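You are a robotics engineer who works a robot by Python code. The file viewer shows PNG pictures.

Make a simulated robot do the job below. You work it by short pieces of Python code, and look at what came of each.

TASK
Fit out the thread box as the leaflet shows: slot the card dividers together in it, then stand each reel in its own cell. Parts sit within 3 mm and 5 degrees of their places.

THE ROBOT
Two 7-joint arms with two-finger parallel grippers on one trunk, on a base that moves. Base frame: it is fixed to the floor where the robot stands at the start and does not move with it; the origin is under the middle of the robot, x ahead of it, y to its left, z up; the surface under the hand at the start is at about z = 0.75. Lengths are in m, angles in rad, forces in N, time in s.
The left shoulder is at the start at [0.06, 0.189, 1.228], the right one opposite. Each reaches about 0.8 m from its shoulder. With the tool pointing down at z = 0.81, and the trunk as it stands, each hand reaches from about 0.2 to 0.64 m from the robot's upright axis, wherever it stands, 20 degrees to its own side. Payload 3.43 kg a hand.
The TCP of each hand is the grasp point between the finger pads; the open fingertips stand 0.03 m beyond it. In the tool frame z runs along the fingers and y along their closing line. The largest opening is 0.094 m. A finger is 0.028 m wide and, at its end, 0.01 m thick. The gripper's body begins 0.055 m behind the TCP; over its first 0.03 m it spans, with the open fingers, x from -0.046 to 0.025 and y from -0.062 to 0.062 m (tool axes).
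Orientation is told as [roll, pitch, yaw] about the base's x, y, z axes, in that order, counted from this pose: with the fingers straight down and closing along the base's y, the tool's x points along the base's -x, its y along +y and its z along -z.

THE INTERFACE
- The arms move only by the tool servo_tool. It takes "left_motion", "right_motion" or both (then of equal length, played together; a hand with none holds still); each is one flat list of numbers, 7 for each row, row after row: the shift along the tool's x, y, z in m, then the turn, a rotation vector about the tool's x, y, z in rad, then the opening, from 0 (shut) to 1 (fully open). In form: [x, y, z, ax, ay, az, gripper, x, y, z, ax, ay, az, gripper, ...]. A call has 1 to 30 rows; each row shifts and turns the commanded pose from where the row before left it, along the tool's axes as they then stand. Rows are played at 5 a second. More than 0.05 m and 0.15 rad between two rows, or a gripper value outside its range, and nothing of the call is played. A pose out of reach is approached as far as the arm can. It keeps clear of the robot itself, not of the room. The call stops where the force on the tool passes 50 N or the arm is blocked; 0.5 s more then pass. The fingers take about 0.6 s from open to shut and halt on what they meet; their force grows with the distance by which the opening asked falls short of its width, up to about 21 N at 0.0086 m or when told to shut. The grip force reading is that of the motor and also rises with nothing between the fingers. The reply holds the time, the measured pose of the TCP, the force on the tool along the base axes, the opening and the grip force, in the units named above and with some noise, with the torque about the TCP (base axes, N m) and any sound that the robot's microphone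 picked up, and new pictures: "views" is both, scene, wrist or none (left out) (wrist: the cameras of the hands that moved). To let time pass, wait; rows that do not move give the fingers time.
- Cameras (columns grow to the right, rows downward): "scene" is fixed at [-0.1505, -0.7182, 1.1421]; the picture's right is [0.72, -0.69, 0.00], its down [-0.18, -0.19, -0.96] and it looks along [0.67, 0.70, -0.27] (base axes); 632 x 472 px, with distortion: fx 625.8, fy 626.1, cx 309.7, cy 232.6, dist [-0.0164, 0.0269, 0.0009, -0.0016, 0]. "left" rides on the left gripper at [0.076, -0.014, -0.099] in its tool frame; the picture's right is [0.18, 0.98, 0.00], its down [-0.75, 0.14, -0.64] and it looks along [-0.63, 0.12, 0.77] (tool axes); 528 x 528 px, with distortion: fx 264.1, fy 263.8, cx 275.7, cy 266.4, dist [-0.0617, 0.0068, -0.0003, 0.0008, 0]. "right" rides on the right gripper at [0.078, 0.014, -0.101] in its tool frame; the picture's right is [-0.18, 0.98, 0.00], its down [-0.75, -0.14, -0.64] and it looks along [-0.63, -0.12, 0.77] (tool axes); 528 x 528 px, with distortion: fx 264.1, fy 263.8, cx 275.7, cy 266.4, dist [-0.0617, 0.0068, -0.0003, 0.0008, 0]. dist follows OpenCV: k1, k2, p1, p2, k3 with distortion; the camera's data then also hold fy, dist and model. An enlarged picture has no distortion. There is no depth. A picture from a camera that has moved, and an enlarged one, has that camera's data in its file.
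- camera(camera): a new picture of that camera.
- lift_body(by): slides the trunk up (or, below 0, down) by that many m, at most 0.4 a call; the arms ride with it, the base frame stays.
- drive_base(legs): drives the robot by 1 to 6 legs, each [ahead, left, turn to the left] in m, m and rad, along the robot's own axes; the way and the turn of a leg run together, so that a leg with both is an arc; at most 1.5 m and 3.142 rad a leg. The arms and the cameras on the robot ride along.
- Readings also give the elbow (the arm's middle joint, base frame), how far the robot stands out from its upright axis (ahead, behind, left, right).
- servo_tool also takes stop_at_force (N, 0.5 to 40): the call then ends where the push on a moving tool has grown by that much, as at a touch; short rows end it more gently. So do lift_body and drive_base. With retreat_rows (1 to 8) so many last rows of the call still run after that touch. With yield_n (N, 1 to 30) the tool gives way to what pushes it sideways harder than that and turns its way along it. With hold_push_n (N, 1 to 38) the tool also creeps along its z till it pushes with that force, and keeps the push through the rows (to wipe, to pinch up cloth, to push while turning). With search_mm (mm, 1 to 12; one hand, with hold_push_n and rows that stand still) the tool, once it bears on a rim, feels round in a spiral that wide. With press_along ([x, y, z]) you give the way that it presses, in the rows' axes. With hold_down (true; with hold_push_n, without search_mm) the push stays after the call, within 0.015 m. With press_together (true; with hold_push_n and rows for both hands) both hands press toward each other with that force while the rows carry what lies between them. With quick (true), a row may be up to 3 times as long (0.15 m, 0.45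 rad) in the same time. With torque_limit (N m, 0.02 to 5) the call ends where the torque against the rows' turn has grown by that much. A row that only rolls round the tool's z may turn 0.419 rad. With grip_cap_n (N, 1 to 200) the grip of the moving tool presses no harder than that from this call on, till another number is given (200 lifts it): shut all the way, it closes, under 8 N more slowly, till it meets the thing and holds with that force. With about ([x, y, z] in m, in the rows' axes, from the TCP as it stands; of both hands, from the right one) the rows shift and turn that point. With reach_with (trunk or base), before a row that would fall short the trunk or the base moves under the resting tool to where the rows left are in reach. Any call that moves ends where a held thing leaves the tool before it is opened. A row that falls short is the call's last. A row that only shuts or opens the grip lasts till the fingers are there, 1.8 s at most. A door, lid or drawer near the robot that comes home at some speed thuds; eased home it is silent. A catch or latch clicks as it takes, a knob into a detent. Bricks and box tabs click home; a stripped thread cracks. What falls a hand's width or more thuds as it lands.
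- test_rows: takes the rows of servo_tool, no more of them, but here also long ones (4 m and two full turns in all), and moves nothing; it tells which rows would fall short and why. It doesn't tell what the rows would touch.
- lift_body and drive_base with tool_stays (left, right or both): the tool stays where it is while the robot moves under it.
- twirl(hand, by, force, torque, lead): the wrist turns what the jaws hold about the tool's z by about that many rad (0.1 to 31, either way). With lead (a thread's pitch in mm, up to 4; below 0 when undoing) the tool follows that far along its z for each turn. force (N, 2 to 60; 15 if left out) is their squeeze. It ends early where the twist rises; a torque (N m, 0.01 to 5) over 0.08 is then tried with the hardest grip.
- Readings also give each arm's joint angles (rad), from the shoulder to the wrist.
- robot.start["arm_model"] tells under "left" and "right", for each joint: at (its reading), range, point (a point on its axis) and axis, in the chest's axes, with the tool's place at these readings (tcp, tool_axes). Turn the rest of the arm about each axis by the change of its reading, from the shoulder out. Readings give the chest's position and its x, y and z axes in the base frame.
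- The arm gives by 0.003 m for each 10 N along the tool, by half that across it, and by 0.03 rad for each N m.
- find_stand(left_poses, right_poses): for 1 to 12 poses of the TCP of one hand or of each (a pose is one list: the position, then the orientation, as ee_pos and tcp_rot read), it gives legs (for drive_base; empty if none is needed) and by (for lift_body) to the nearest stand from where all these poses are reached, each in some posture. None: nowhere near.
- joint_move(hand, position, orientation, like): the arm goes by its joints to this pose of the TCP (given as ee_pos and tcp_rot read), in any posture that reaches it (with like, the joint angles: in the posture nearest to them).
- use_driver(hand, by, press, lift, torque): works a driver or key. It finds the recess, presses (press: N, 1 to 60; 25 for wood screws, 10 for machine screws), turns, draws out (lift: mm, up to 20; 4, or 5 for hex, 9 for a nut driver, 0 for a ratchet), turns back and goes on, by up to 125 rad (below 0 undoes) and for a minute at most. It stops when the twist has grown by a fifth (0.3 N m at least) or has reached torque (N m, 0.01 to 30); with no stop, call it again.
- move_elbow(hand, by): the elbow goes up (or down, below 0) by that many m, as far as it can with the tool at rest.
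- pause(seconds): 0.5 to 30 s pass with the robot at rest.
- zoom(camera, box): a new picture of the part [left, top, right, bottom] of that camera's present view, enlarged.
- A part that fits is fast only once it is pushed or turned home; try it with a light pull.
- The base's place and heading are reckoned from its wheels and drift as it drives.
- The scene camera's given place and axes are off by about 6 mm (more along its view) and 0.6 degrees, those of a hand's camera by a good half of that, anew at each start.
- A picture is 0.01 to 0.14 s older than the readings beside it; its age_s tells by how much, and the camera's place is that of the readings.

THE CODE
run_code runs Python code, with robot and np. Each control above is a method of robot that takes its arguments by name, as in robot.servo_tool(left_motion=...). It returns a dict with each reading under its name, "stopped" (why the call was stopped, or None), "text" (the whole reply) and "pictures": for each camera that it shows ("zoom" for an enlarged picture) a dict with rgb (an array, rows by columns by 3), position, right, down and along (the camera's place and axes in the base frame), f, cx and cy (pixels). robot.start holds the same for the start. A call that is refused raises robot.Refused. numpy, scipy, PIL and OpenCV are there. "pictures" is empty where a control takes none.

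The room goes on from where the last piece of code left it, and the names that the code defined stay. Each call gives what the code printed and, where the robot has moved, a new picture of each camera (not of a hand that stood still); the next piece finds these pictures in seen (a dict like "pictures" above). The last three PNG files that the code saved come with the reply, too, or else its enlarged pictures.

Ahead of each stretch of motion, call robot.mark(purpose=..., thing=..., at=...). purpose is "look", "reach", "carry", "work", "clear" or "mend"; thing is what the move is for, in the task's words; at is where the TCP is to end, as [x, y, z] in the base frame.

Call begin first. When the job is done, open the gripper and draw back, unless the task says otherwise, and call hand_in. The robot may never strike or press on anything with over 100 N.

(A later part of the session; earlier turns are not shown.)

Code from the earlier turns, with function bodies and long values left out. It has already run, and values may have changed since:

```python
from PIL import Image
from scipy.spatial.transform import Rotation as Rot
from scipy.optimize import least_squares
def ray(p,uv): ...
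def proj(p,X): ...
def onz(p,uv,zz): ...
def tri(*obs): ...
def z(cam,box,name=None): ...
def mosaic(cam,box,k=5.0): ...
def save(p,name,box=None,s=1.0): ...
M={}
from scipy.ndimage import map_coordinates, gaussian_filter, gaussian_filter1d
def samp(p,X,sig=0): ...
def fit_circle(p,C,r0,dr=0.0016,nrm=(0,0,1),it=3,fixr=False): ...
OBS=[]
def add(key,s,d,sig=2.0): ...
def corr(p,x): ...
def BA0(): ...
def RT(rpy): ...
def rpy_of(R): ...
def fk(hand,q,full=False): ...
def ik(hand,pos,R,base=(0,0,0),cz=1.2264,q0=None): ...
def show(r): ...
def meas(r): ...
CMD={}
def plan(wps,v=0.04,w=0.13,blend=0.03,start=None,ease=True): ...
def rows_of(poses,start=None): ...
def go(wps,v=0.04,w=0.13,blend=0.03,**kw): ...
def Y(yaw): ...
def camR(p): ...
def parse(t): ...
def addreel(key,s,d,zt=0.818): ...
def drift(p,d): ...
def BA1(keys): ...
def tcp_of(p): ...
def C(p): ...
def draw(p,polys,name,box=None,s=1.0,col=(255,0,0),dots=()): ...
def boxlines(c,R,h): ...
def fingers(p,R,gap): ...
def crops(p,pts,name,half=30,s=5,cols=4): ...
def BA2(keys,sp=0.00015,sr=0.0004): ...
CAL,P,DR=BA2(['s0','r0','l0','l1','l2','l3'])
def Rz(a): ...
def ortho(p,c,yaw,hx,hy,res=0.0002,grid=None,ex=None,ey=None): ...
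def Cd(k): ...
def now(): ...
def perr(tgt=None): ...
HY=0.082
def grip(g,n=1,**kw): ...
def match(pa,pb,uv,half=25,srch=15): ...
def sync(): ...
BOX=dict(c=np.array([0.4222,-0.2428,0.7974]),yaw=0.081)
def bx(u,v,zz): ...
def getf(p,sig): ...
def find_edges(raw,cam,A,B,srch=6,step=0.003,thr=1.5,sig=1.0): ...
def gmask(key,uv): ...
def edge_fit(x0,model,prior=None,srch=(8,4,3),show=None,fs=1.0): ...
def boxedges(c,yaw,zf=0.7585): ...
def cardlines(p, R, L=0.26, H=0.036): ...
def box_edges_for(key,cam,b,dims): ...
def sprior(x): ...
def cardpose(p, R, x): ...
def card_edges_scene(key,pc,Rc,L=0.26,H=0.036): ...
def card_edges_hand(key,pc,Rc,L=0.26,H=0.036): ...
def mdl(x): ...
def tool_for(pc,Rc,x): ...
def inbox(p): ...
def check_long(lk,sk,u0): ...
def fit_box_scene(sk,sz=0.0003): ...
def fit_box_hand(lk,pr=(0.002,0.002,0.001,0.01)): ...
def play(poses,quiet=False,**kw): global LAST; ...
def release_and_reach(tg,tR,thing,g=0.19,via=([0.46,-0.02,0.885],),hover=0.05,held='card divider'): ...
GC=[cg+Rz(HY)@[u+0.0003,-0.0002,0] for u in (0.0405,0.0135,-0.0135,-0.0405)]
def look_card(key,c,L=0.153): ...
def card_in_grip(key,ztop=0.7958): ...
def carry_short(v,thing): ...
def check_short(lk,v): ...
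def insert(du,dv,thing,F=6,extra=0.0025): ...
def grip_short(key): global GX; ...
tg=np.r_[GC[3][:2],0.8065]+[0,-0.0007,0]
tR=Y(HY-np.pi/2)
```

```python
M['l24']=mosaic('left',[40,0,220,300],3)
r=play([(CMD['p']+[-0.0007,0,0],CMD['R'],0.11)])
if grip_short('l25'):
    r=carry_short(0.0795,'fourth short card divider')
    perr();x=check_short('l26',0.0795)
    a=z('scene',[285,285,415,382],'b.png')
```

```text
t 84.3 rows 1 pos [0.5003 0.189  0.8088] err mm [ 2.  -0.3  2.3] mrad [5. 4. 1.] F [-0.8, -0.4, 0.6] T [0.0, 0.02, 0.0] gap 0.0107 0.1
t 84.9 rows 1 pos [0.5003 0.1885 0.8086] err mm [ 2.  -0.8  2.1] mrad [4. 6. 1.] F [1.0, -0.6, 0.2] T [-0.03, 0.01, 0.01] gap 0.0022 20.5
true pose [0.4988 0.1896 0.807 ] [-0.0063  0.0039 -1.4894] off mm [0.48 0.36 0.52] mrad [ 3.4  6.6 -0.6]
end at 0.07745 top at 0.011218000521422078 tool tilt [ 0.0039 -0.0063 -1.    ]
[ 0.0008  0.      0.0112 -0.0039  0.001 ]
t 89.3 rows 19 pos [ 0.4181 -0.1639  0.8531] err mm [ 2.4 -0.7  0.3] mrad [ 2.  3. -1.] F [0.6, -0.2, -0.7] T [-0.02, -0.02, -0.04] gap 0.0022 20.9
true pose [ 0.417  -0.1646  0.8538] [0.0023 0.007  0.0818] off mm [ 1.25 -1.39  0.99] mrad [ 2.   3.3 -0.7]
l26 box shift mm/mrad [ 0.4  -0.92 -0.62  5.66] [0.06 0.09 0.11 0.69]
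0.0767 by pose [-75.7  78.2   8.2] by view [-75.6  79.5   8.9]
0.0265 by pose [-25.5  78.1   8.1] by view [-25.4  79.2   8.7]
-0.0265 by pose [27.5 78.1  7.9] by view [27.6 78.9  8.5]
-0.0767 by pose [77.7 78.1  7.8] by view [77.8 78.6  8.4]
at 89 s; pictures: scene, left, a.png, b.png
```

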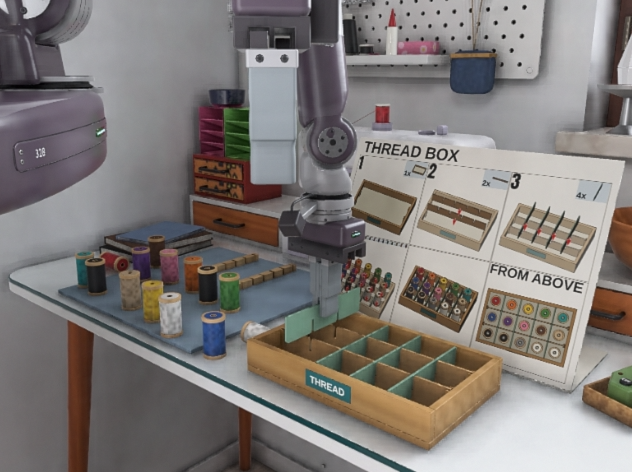

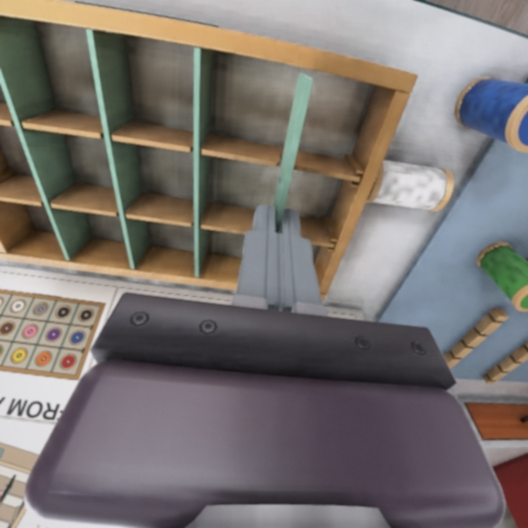

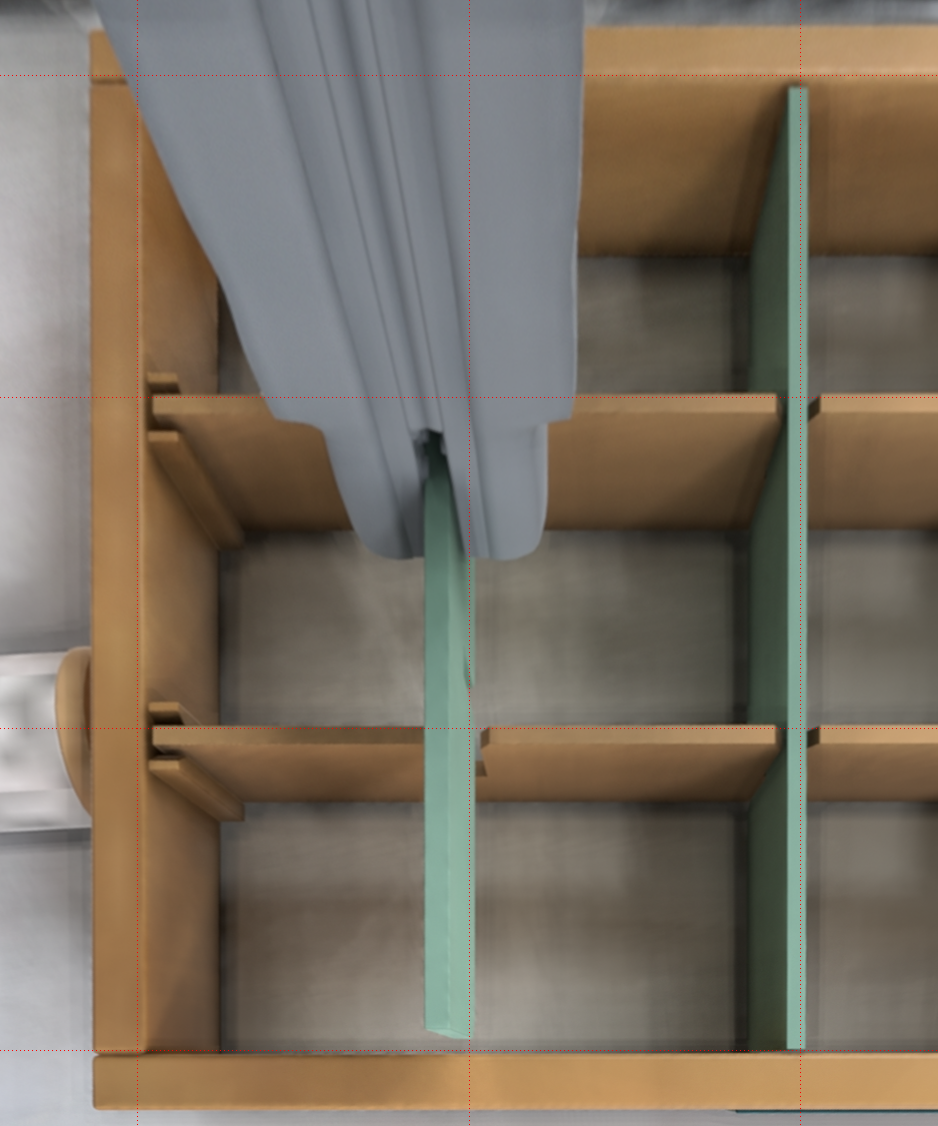

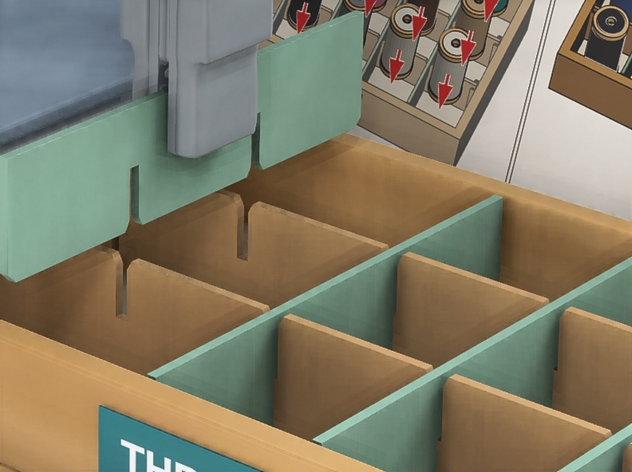

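```python
r=insert(-0.0009,0.0003,'fourth short card divider',extra=0.003)
M['s27']=mosaic('scene',[235,285,505,425],5);save(M['s27'],'a.png');fit_box_scene('s27')
```

```text
t 91.9 rows 7 pos [ 0.4162 -0.1639  0.8106] err mm [ 1.4 -0.9  4.3] mrad [ 2.  3. -1.] F [0.9, -0.1, 0.4] T [0.01, -0.05, -0.02] gap 0.0022 20.9
    ["stopped in row 7 (left hand): the force on the tool changed by as much as was asked; the commanded pose now lies on the row's line, as far along as the tool got"]
true pose [ 0.4168 -0.1646  0.8105] [0.0042 0.0064 0.0796] off mm [ 1.96 -1.59 -0.13] mrad [ 4.   2.9 -2.9]
top ends [-75.8041  78.3289   0.5567] [77.5948 77.8881  0.1659]
s27 box shift mm/mrad [ 0.21 -0.21 -0.    4.12]
at 92 s; pictures: scene, left, a.png
```

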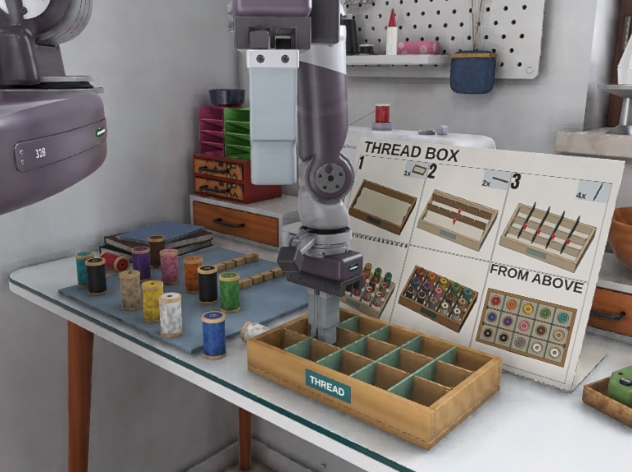

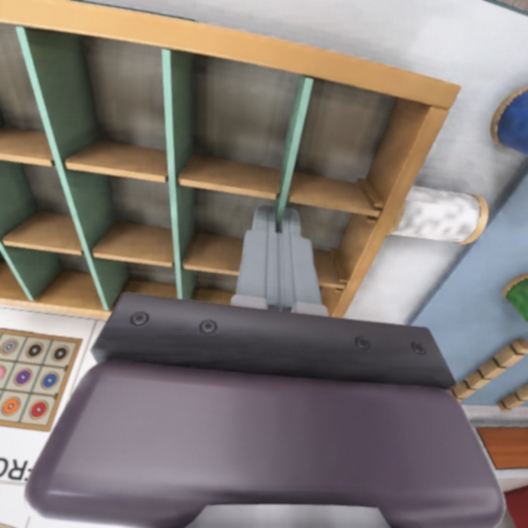

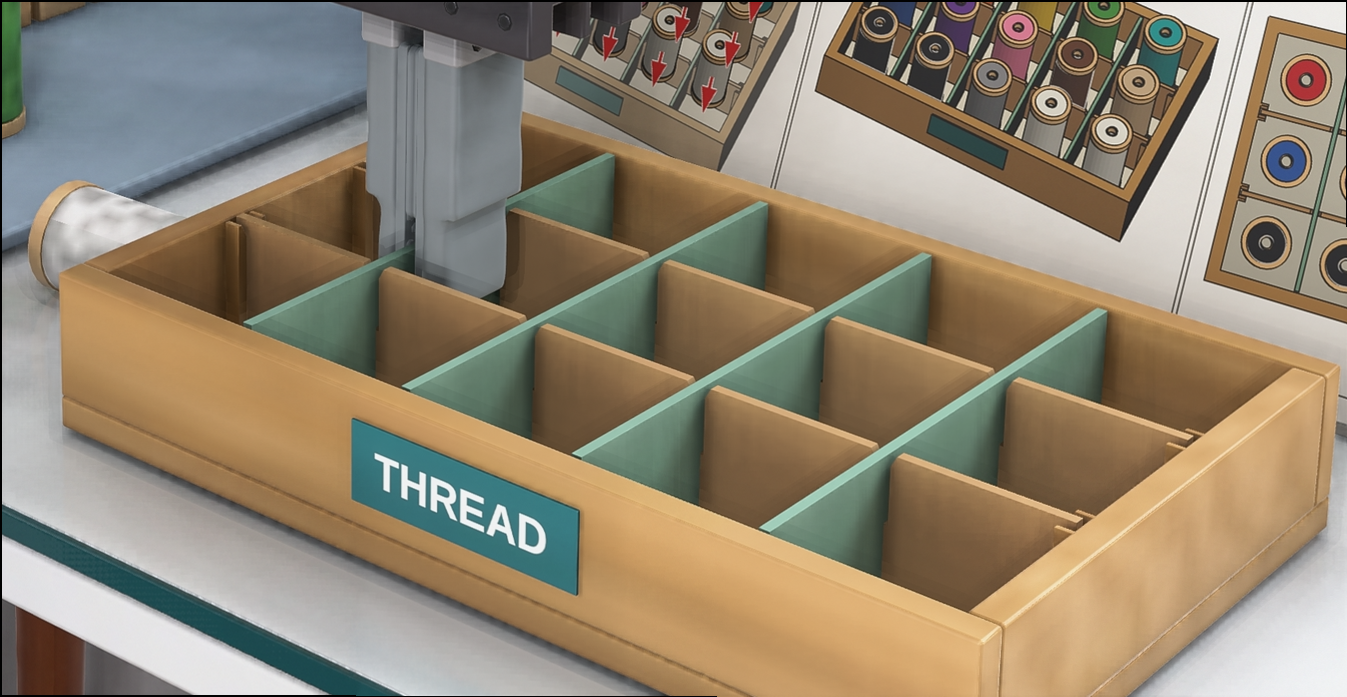

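```python
def circ(c,r,n=(0,0,1)):
    n=np.array(n,float);n/=np.linalg.norm(n);e1=np.cross(n,[0,1,0.] if abs(n[1])<0.9 else [0,0,1.]);e1/=np.linalg.norm(e1);e2=np.cross(n,e1)
    t=np.linspace(0,2*np.pi,49);return np.array(c)+r*(np.outer(np.cos(t),e1)+np.outer(np.sin(t),e2))
cam=C('s0');ims=[]
for n in ('blue','white1','green','tan'):
    o=[q for q in OBS if q[0]=='s0' and q[1]=='reel_'+n][0]
    X=P['reel_'+n];oo,d=ray(cam,o[2]);t=(X[:2]-oo[:2])@d[:2]/(d[:2]@d[:2]);Xs=oo+d*t;print(n,X,Xs)
    u,v=proj(cam,Xs)[0]
    ims.append(draw(cam,[circ(Xs,0.0165),circ(Xs-[0,0,0.06],0.0165)],None,box=[int(u)-80,int(v)-40,int(u)+80,int(v)+250],s=2.2))
Image.fromarray(np.hstack(ims)).save('a.png')
for n,k in (('pink','l24'),('orange','l24'),('orange','l2'),('black2','l2'),('green','l2'),('black2','l3'),('green','l3')):
    c,r,e=fit_circle(C(k),P['reel_'+n],0.0126,dr=0.002,it=5);c2,r2,e2=fit_circle(C(k),c,0.0163,dr=0.001)
    print(n,k,c-P['reel_'+n],round(r,5),round(e*1000,2),round(r2,5),round(e2*1000,2),'cam',C(k)['position'])
g=[('x',0),('y',0.03),('y',-0.03),('x',0.0165),('x',-0.0165)]
Image.fromarray(np.hstack([ortho(Cd(k),[0.3865,-0.069,0.767],0.08,0.035,0.045,grid=g) for k in ('l6','r0','l1')])).save('b.png')
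Image.fromarray(np.hstack([ortho(Cd(k),[0.407,0.421,0.767],0.08,0.07,0.07,grid=g) for k in ('l0','l1')])).save('c.png')
```

```text
blue [ 0.3229 -0.0379  0.8101] [ 0.3231 -0.0381  0.8115]
white1 [0.3078 0.0495 0.8199] [0.3091 0.0488 0.8209]
green [0.4294 0.0666 0.8199] [0.4294 0.0666 0.8204]
tan [0.3182 0.1889 0.8199] [0.3185 0.1887 0.8209]
pink l24 [-0.      0.0012  0.    ] 0.01286 0.03 0.0163 0.03 cam [0.4802 0.2717 0.9154]
orange l24 [-0.0005  0.0014  0.    ] 0.0129 0.03 0.01634 0.06 cam [0.4802 0.2717 0.9154]
orange l2 [0.0002 0.0003 0.    ] 0.0129 0.03 0.01636 0.05 cam [0.4733 0.2434 1.0885]
black2 l2 [0.0001 0.0003 0.    ] 0.01284 0.03 0.01641 0.04 cam [0.4733 0.2434 1.0885]
green l2 [0.0001 0.0003 0.    ] 0.0129 0.03 0.0164 0.03 cam [0.4733 0.2434 1.0885]
black2 l3 [-0.0002 -0.0009  0.    ] 0.01291 0.03 0.01646 0.06 cam [0.5822 0.2806 0.9838]
green l3 [-0.0002 -0.0012  0.    ] 0.01298 0.05 0.01655 0.11 cam [0.5822 0.2806 0.9838]
at 92 s; pictures: a.png, b.png, c.png
```

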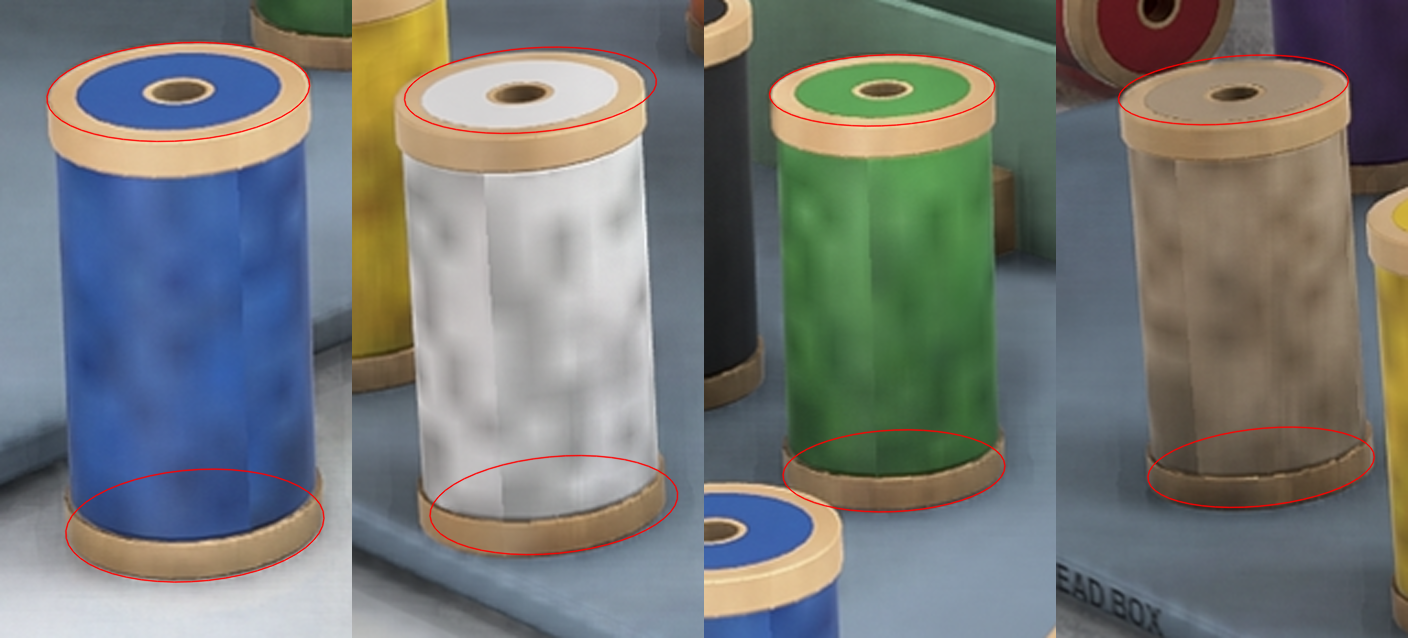

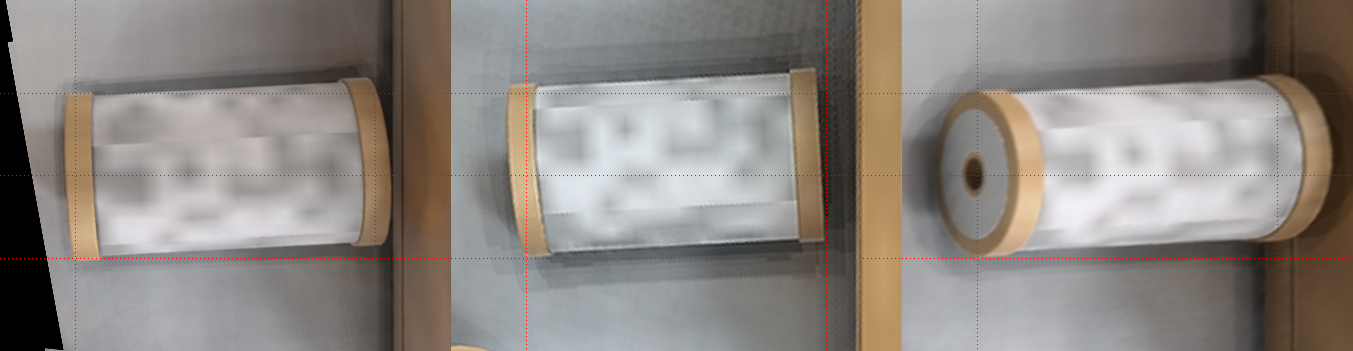

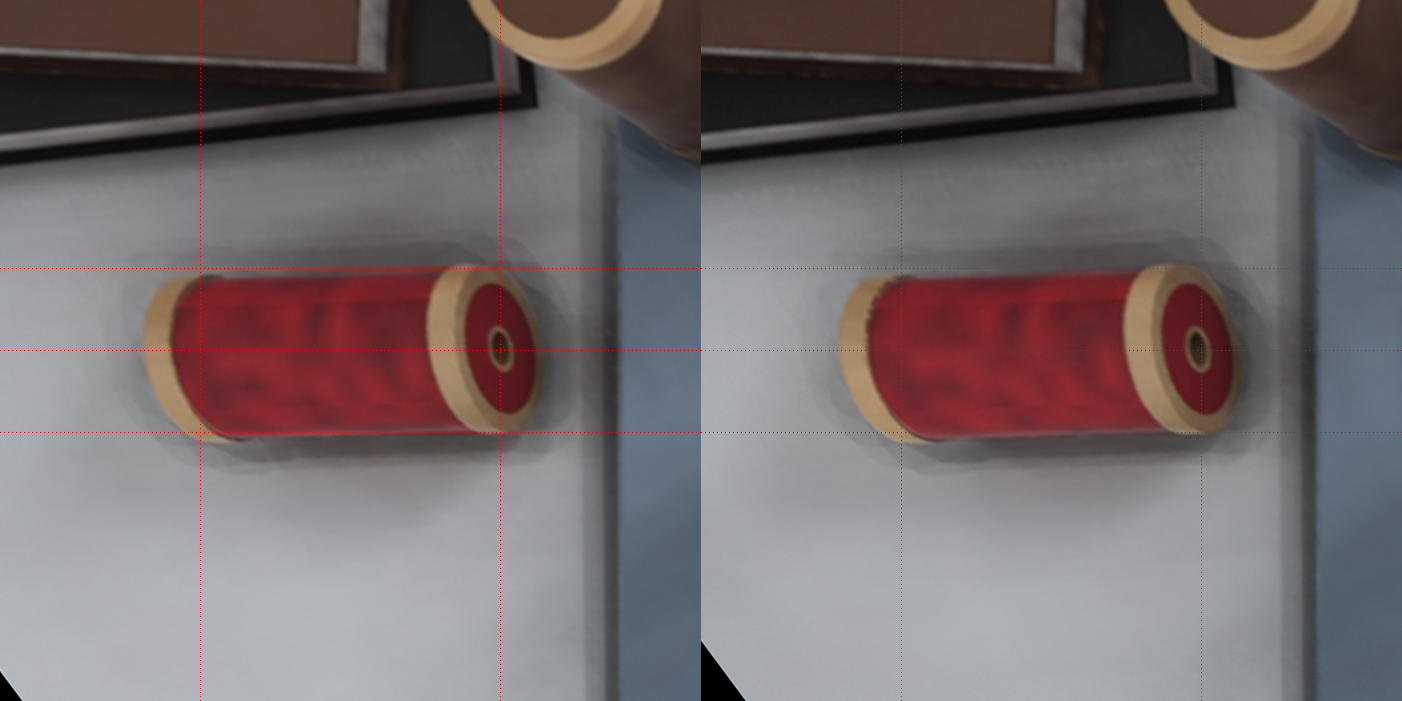

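```python
CELL={'red':(0,0),'orange':(0,1),'yellow':(0,2),'green':(0,3),'teal':(0,4),'blue':(1,0),'purple':(1,1),'pink':(1,2),'brown':(1,3),'tan':(1,4),'black1':(2,0),'black2':(2,1),'grey':(2,2),'white2':(2,3),'white1':(2,4)}
def cuv(n): i,j=CELL[n];return np.array([0.053*(1-i),0.053*(2-j)])
BOX['yaw']=0.0825
ZTOP=0.8222;RY=Y(-0.70);GD=0.012
def fit_label(key,c0,nrm=(0,0,1),r=0.0129):
    """centre of a reel's label, depth from its known radius"""
    cam=C(key);c=np.array(c0,float)
    # coarse search
    n=np.array(nrm,float);n/=np.linalg.norm(n);e1=np.cross(n,[0,1,0.] if abs(n[1])<0.9 else [0,0,1.]);e1/=np.linalg.norm(e1);e2=np.cross(n,e1)
    th=np.linspace(0,2*np.pi,40,endpoint=False);D=np.outer(np.cos(th),e1)+np.outer(np.sin(th),e2)
    a=np.arange(-0.005,0.00501,0.0004);off=(a[:,None,None]*e1+a[None,:,None]*e2).reshape(-1,3)
    getf(M[key],0.8);cam=C(key)
    I=lambda rr:samp(cam,c+off[:,None,:]+D[None]*rr,0.8)
    o,i,h=I(r+0.001),I(r-0.001),I(0.0018)
    sc=np.median(np.linalg.norm(o-i,axis=2),1)-0.5*(o.std(1).sum(1)+i.std(1).sum(1))+0.3*(o.mean((1,2))-h.mean((1,2)))
    c=c+off[sc.argmax()]
    c,rr,e=fit_circle(cam,c,r,dr=0.0012,nrm=nrm,it=3)
    c3=cam['position']+(c-cam['position'])*r/rr
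    return c,c3,rr,e
def reach_reel(n,prev='reel',Rg=None,g=0.5,grel=0.42,via=()):
    Rg=RY if Rg is None else Rg
    tg=P['reel_'+n]+[0,0,GD];p0=CMD['p'].copy();R0_=CMD['R']
    robot.mark(purpose='clear',thing=prev,at=list(p0+[0,0,0.04]))
    play([(p0,R0_,grel)],quiet=True)
    robot.mark(purpose='reach',thing=n.rstrip('12')+' reel',at=list(tg))
    ps=plan([(np.r_[p0[:2],p0[2]+0.024],None,None)],v=0.012,ease=False)
    W=[(np.r_[p0[:2],0.892],None,None)]+list(via)+[(np.r_[tg[:2],0.892],Rg,g),(tg+[0,0,0.024],Rg,g)]
    ps+=plan(W,v=0.046,blend=0.03,start=ps[-1],ease=False)
    ps+=plan([(tg,Rg,g)],v=0.012,start=ps[-1],ease=False)
    return play(ps)
NK=[100]
def newkey():
    NK[0]+=1;return 'l%d'%NK[0]
def see_reel(c0=None,name=None):
    k=newkey();M[k]=mosaic('left',[215,170,345,300],4)
    p,R=tcp_of(M[k])
    c,c3,rr,e=fit_label(k,p+R@[0,0,GD] if c0 is None else c0)
    t=R.T@(c3-p);print('reel top in tool mm',(t*1000).round(1),'r',round(rr,5),'fit',round(e*1000,2),'world',c3)
    if name: draw(C(k),[circ(c3,0.0129)],name)
    return t,e
r=reach_reel('green',prev='fourth short card divider',grel=0.19)
perr();t,e=see_reel(P['reel_green'],'a.png')
```

```text
t 95.5 rows 12 pos [0.4306 0.068  0.8328] err mm [1.2 1.4 0.9] mrad [10.  2.  5.] F [0.0, 0.2, 0.0] T [0.02, -0.01, -0.01] gap 0.0468 0.1
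true pose [0.4293 0.068  0.8317] [ 0.006   0.0074 -0.6969] off mm [-0.1   1.39 -0.14] mrad [9.3 1.8 3. ]
reel top in tool mm [-0.6 -0.8 12. ] r 0.01289 fit 0.03 world [0.4292 0.0672 0.8198]
at 96 s; pictures: scene, left, a.png
```

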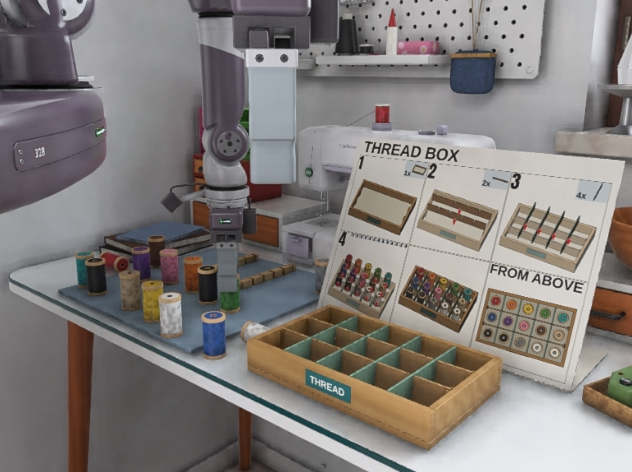

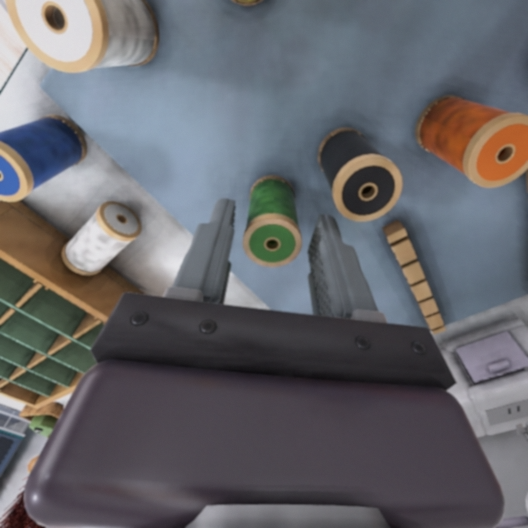

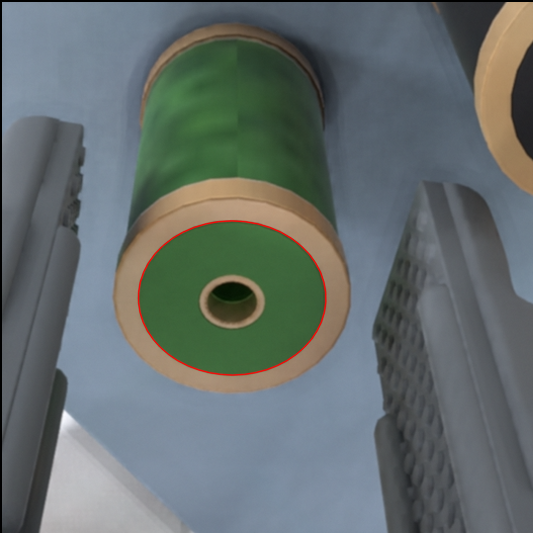

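```python
CMD['R']=Rot.from_rotvec([0.004,0.003,-0.0005]).as_matrix()@CMD['R']
def grid_edges(key,cam,b,near=None):
    c=np.r_[b[:2],0];zt=b[2];R=Rz(b[3]);W=lambda u,v,zz:c+R@[u,v,0]+[0,0,zz];o=[]
    us=[-0.0795,-0.0265,0.0265,0.0795];vs=[-0.1325,-0.0795,-0.0265,0.0265,0.0795,0.1325];zd=zt-0.0006
    for v in vs[1:-1]:
        for s in(-1,1):
            for a,b_ in zip(us[:-1],us[1:]): o.append((W(a+0.004,v+s*0.0015,zd),W(b_-0.004,v+s*0.0015,zd)))
    for u in us[1:-1]:
        for s in(-1,1):
            for a,b_ in zip(vs[:-1],vs[1:]): o.append((W(u+s*0.0015,a+0.006,zd),W(u+s*0.0015,b_-0.006,zd)))
    for s in(-1,1):
        for d in(0,0.0082):
            for a,b_ in zip(vs[:-1],vs[1:]): o.append((W(s*(0.078+d),a+0.003,zt),W(s*(0.078+d),b_-0.003,zt)))
            for a,b_ in zip(us[:-1],us[1:]): o.append((W(a+0.003,s*(0.131+d),zt),W(b_-0.003,s*(0.131+d),zt)))
    return o
PLACED=[]
def visible(cam,X,occl,tool=None):
    """X (n,3) not hidden by standing reels or fingers"""
    o=cam['position'];ok=np.ones(len(X),bool);d=X-o
    for c in occl:
        for zz in np.linspace(0.799,c[2]+0.001,6):
            t=(zz-o[2])/d[:,2];q=o+d*t[:,None];ok&=np.linalg.norm(q[:,:2]-c[:2],axis=1)>0.0185
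    if tool is not None:
        p,R,gap=tool;oo=R.T@(o-p);dd=d@R
        for t in np.linspace(0.3,1,60):
            q=oo+dd*t
            ok&=~((np.abs(q[:,0])<0.016)&(q[:,2]<0.032)&(q[:,2]>-0.06)&(np.abs(q[:,1])>gap/2-0.002)&(np.abs(q[:,1])<gap/2+0.019))
            ok&=~((q[:,0]<0.027)&(q[:,0]>-0.05)&(q[:,2]<-0.053)&(np.abs(q[:,1])<0.064))
    return ok
def fit_grid(key,occl,tool=None,rad=0.14,ctr=None,name=None):
    cam=C(key);b0=np.r_[BOX['c'],BOX['yaw']];raw=M[key];H,W=raw['rgb'].shape[:2]
    E=grid_edges(key,cam,b0);t=np.linspace(0.05,0.95,8)
    X=np.concatenate([A+(B-A)*t[:,None] for A,B in E]);T_=np.concatenate([np.tile((B-A)/np.linalg.norm(B-A),(8,1)) for A,B in E])
    uv=proj(cam,X);ok=visible(cam,X,occl,tool)&(uv[:,0]>30)&(uv[:,0]<W-30)&(uv[:,1]>50)&(uv[:,1]<H-30)&((X-cam['position'])@cam['along']>0.03)
    if ctr is not None: ok&=np.linalg.norm(X[:,:2]-ctr[:2],axis=1)<rad
    X,T_=X[ok],T_[ok];uv=proj(cam,X);d=proj(cam,X+T_*0.002)-uv;d/=np.linalg.norm(d,axis=1)[:,None];nr=np.c_[-d[:,1],d[:,0]]
    s=np.arange(-30,30.01,0.5);im=getf(raw,0.9);I=0
    for a in(-2,0,2):
        pp=uv[:,None]+s[None,:,None]*nr[:,None]+a*d[:,None]
        I=I+np.stack([map_coordinates(im[...,c],[pp[...,1],pp[...,0]],order=1,mode='nearest') for c in range(3)],-1)/3
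    g=np.linalg.norm(gaussian_filter1d(I,1.5,axis=1,order=1),axis=2);g=np.tanh(g/6)
    def mv(x): return (X-BOX['c'])@Rz(x[3]).T+BOX['c']+x[:3]
    J=np.stack([((proj(cam,mv(np.eye(4)[i]*0.001))-uv)*nr).sum(1) for i in range(4)],1)  # px per mm / mrad
    gs=gaussian_filter1d(g,2,axis=1);idx=np.arange(len(X))
    a=np.arange(-3.6,3.61,0.3);G=np.stack(np.meshgrid(a,a,np.arange(-3,2.1,0.5),[0.],indexing='ij'),-1).reshape(-1,4)
    sc=gs[idx[None],np.clip(np.round((G@J.T+30)*2).astype(int),0,len(s)-1)].mean(1);x=G[sc.argmax()]
    for w in(3.5,2.5,2.0):
        pr=J@x;gg=np.where(np.abs(s[None]-pr[:,None])<=w,g,0);j=gg.argmax(1);m=(gg.max(1)>0.15)&(np.abs(s[j]-pr)<w-0.3)
        sol=least_squares(lambda x:np.r_[(J@x-s[j])[m],x[3]/1.0],x,loss='cauchy',f_scale=1.0);x=sol.x
    print('grid fit mm/mrad',x.round(2),'n',m.sum(),'/',len(m),'mad',np.median(np.abs(sol.fun)).round(2))
    if name: draw(cam,[np.array(e) for e in grid_edges(key,cam,b0+x/1000)],name,s=0.8)
    return b0+x/1000
GRIP={}
def grip_reel():
    r=grip(0.0)
    p,R=now();t,e=see_reel()
    GRIP['t']=t;GRIP['ax']=np.array([(R.T@[0,0,-1.])[0],0,1.])
    return 0.029<r['left_finger_gap']<0.035 and e<0.0002 and np.abs(t[:2]).max()<0.005
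def carry_reel(n,Rp=None,via=(),up=0.915):
    Rp=RY if Rp is None else Rp
    u,v=cuv(n);bot=GRIP['t']+GRIP['ax']*0.0598
    tp=bx(u,v,ZTOP-0.0598)-Rp@bot
    robot.mark(purpose='carry',thing=n.rstrip('12')+' reel',at=list(tp))
    p0=CMD['p'].copy()
    ps=plan([(p0+[0,0,0.012],None,None)],v=0.012,ease=False)
    W=[(np.r_[p0[:2],up],None,None)]+list(via)+[(np.r_[tp[:2],up],Rp,None),(tp+[0,0,0.032],Rp,None)]
    ps+=plan(W,v=0.04,blend=0.018,start=ps[-1],ease=False)
    ps+=plan([(tp+[0,0,0.008],Rp,None)],v=0.012,start=ps[-1],ease=False)
    GRIP['tp']=tp
    return play(ps)
def check_reel(n,gap=0.033,name='a.png'):
    k=newkey();M[k]=mosaic('left',[70,20,470,310],3)
    p,R=tcp_of(M[k]);ax=R@GRIP['ax'];ax/=np.linalg.norm(ax)
    c,c3,rr,e=fit_label(k,p+R@GRIP['t'],nrm=-ax)
    b=fit_grid(k,[bx(*cuv(m),ZTOP) for m in PLACED]+[c3],(p,R,gap),ctr=c3,name=name)
    f=lambda X:Rz(b[3]).T@(X-b[:3])
    top=f(c3);bot=f(c3+ax*0.0598);err=bot[:2]-cuv(n)
    print(n,'in tool',((R.T@(c3-p))*1000).round(1),'fit',round(e*1000,2),'top err',((top[:2]-cuv(n))*1000).round(1),'bottom err',(err*1000).round(1),'above floor',round((bot[2]+0.0365)*1000,1))
    return err,bot[2]+0.0365
if grip_reel():
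    r=carry_reel('green');perr();err,h=check_reel('green')
```

```text
t 96.5 rows 1 pos [0.4304 0.0685 0.8331] err mm [1.  1.9 1.2] mrad [ 0. -3.  4.] F [0.0, -0.4, 0.3] T [-0.01, -0.02, -0.01] gap 0.0315 21.2
reel top in tool mm [-0.8 -0.  12.1] r 0.01289 fit 0.03 world [0.4293 0.0673 0.8208]
t 100.1 rows 15 pos [ 0.4793 -0.2902  0.8415] err mm [ 1.5  0.1 -0.8] mrad [-0.  1.  3.] F [0.4, 0.2, 0.5] T [-0.01, 0.02, -0.01] gap 0.0315 21.3
true pose [ 0.4782 -0.2894  0.8417] [-0.001   0.0009 -0.6978] off mm [ 0.38  0.93 -0.57] mrad [-0.1  1.3  2.2]
grid fit mm/mrad [ 0.55  0.12 -2.74 -1.67] n 222 / 245 mad 0.62
green in tool [-0.8 -0.  12.3] fit 0.03 top err [-0.2  1. ] bottom err [-0.1  0.8] above floor 10.0
at 100 s; pictures: scene, left, a.png
```

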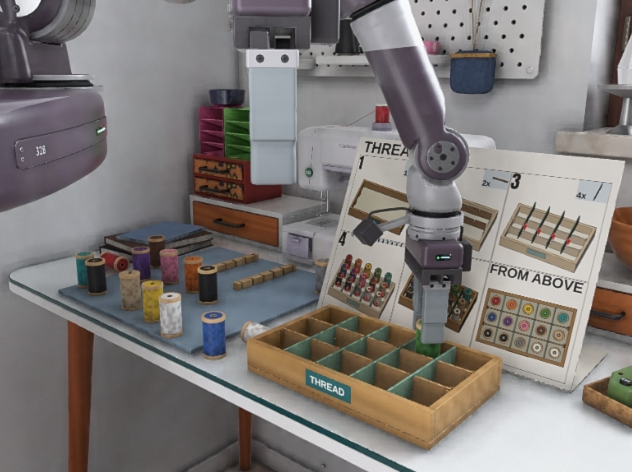

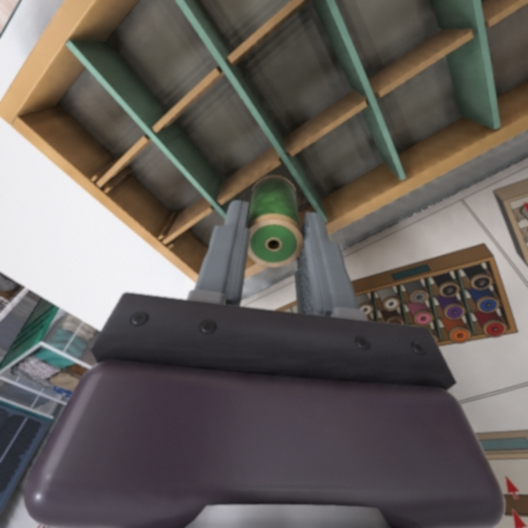

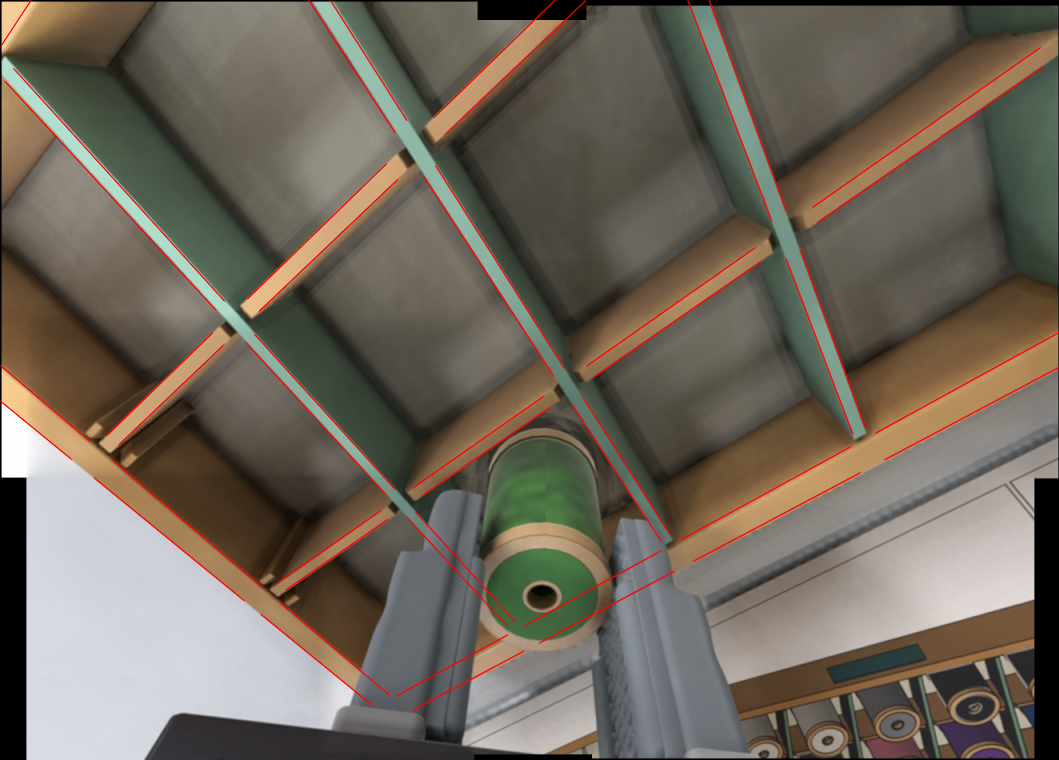

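```python
def set_down(n,err,h,gain=0.7):
    d=-Rz(BOX['yaw'])@np.r_[err,0]*gain
    p0=CMD['p']+d
    ps=[(p0+[0,0,-0.004],CMD['R'],0.0)]+plan([(p0+[0,0,-h-0.004],None,None)],v=0.004,start=(p0+[0,0,-0.004],CMD['R'],0.0),ease=False)
    r=play(ps,stop_at_force=2.5)
    return r
r=set_down('green',err,h);perr();err,h=check_reel('green')
a=z('scene',[380,295,480,370],'b.png')
```

```text
t 101.5 rows 4 pos [ 0.4787 -0.2921  0.8343] err mm [ 0.8 -1.2  6. ] mrad [1. 2. 3.] F [-0.2, 0.2, 0.7] T [-0.02, 0.02, 0.0] gap 0.0315 20.7
    ["stopped in row 4 (left hand): the force on the tool changed by as much as was asked; the commanded pose now lies on the row's line, as far along as the tool got"]
true pose [ 0.4783 -0.2901  0.8347] [ 0.0001  0.0012 -0.6974] off mm [0.34 0.75 0.41] mrad [0.9 0.9 2.6]
grid fit mm/mrad [ 0.46  0.54 -0.88 -1.6 ] n 208 / 237 mad 0.52
green in tool [-0.9 -0.  12.3] fit 0.03 top err [-0.1 -0.2] bottom err [ 0.  -0.3] above floor 1.1
at 101 s; pictures: scene, left, a.png, b.png
```

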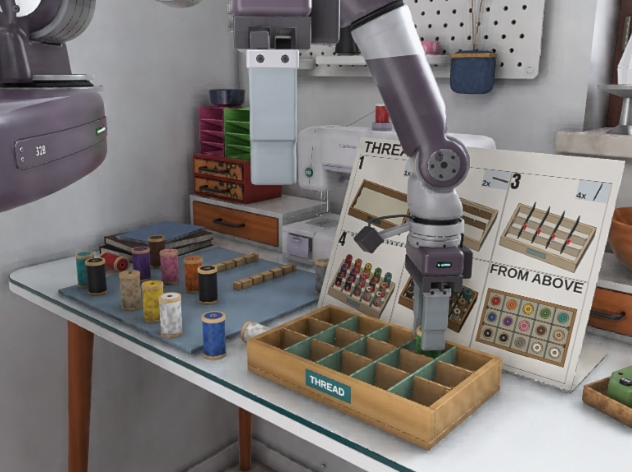

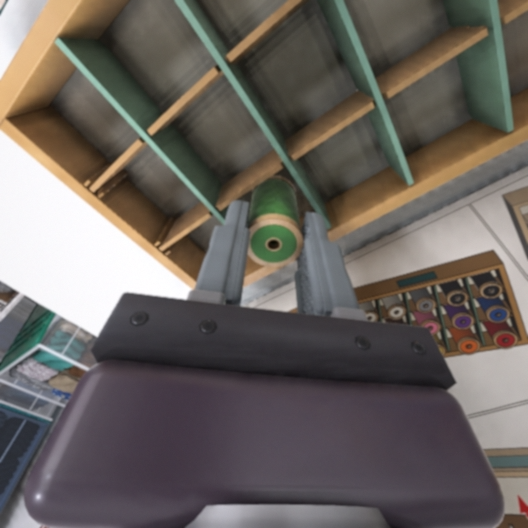

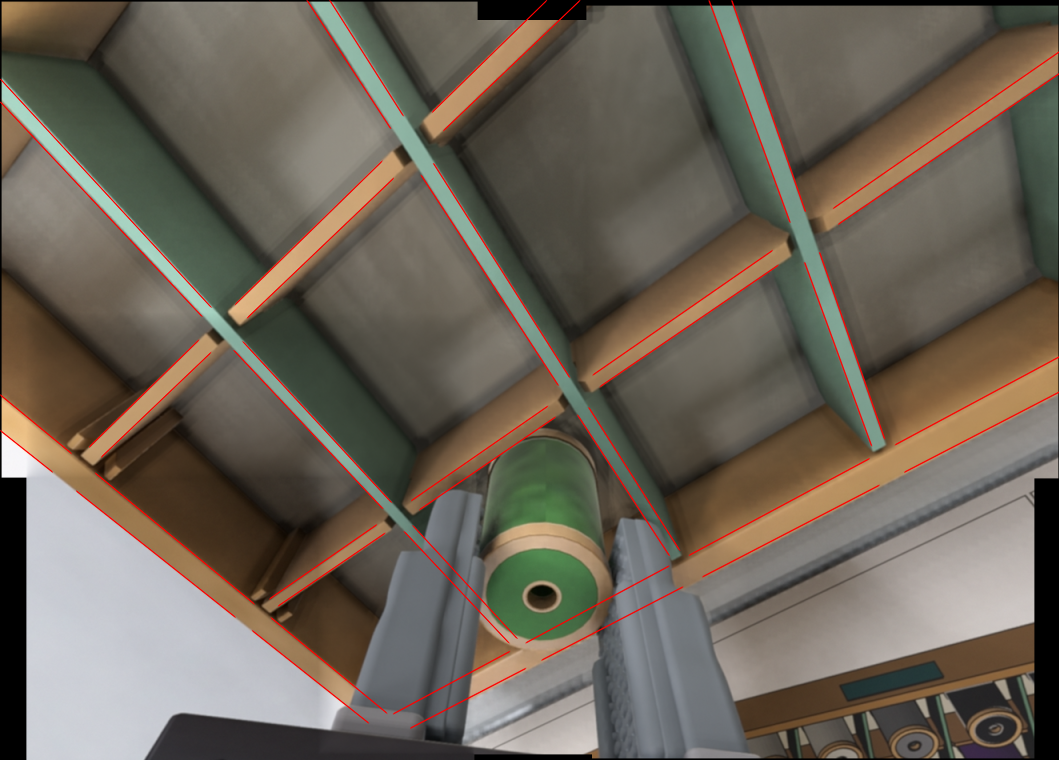

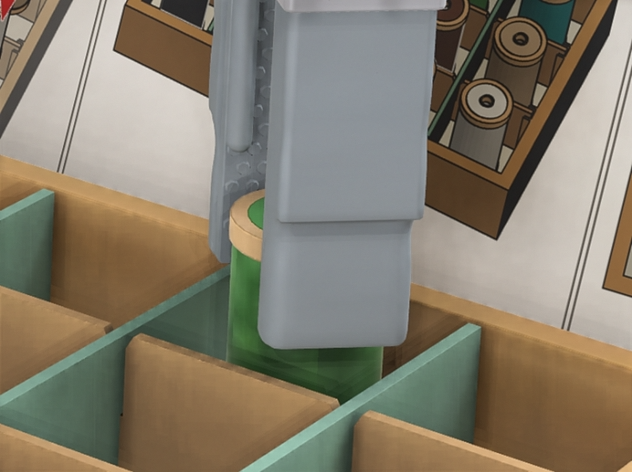

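```python
def scene_check(names,key=None,save_=True):
    key=key or 's%d'%NK[0]
    M[key]=mosaic('scene',[235,275,505,425],5);cam=C(key)
    fit_box_scene(key)
    for n in names:
        c=bx(*cuv(n),ZTOP+0.0005);c2,c3,rr,e=fit_label(key,c)
        d=c2-c;oo=cam['position'];al=(c-oo)*[1,1,0];al/=np.linalg.norm(al)
        print('  ',n,'uv err',(Rz(BOX['yaw']).T@d*1000)[:2].round(1),'across',round((d@[al[1],-al[0],0])*1000,1),'along',round(d@al*1000,1),'r',round(rr*1000,2),'fit',round(e*1000,2))
    if save_: save(M[key],'b.png',s=0.8)
PLACED.append('green')
r=reach_reel('black2',prev='green reel');perr();t,e=see_reel(P['reel_black2'])
scene_check(PLACED)
```

```text
t 105.5 rows 15 pos [0.4295 0.1229 0.8312] err mm [ 3.6  0.5 -0.6] mrad [-3.  1.  3.] F [0.1, 0.0, 0.4] T [-0.02, 0.01, 0.03] gap 0.0471 0.0
true pose [0.4264 0.1215 0.8314] [-0.0013 -0.001  -0.6987] off mm [ 0.53 -0.92 -0.45] mrad [-1.6  0.1  1.3]
reel top in tool mm [ 1.8 -0.7 11.7] r 0.01288 fit 0.03 world [0.4245 0.1221 0.8196]
s105 box shift mm/mrad [ 0.23 -0.2  -0.    2.51]
   green uv err [ 0.2 -0.2] across 0.3 along 0.0 r 12.97 fit 0.06
at 105 s; pictures: scene, left, b.png
```

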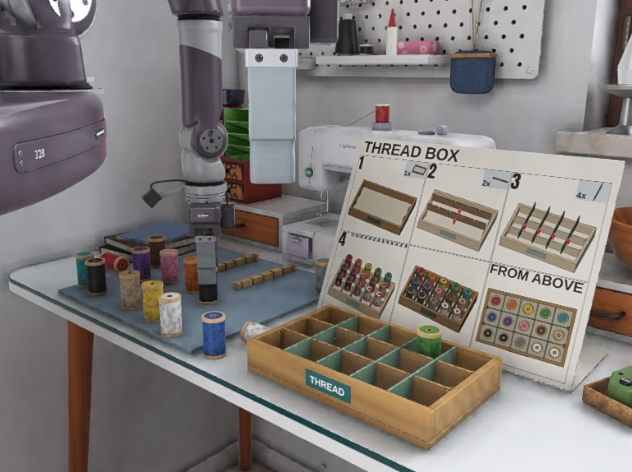

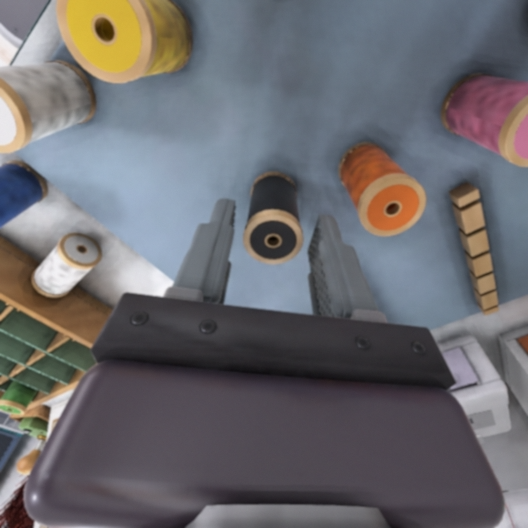

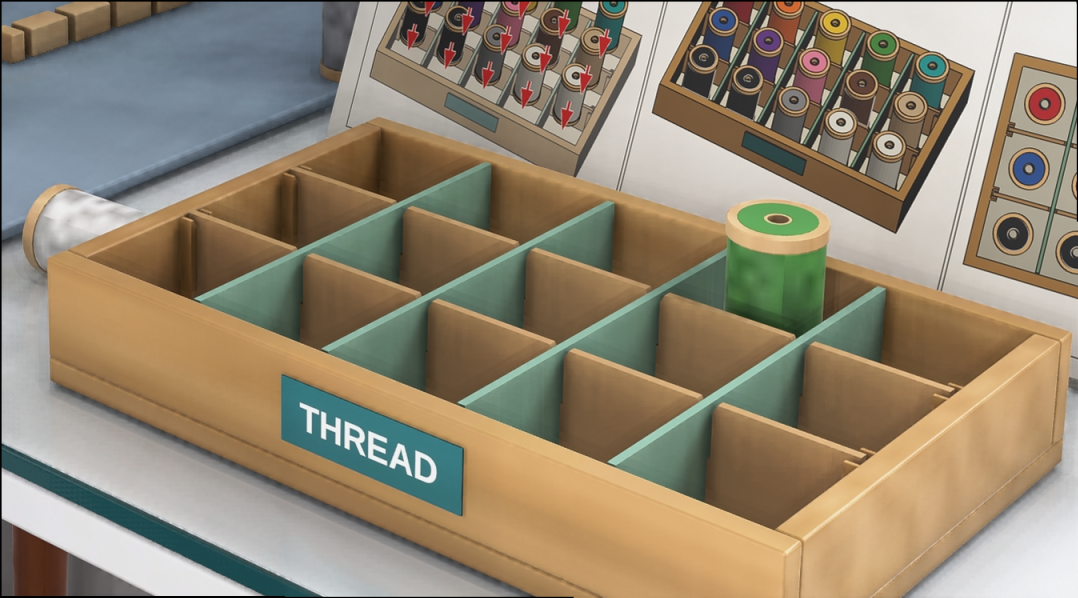

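```python
a=z('scene',[346,222,412,256],'a.png');b=z('scene',[474,315,568,368],'b.png')
im=M['s0']['rgb'].astype(float)
for n,(u,v) in dict(lf_black1=(1096,509),lf_black2=(1136,521),lf_grey=(1177,533),lf_white4=(1219,546),lf_white5=(1263,558)).items():
    print(n,np.median(np.concatenate([im[2*v-3:2*v+4,2*u+d-2:2*u+d+3].reshape(-1,3) for d in(-15,15)]),0))
for k in('l1',):
    cam=C(k)
    for n in('black1','black2'): print(n,np.median(samp(cam,circ(P['reel_'+n],0.009),0),0))
```

```text
lf_black1 [47. 47. 48.]
lf_black2 [47.  46.5 48. ]
lf_grey [114. 112. 112.]
lf_white4 [186. 183. 173.]
lf_white5 [179. 176. 167.]
black1 [38.6553 38.3734 41.0293]
black2 [52.7677 52.     55.9836]
at 105 s; pictures: a.png, b.png
```

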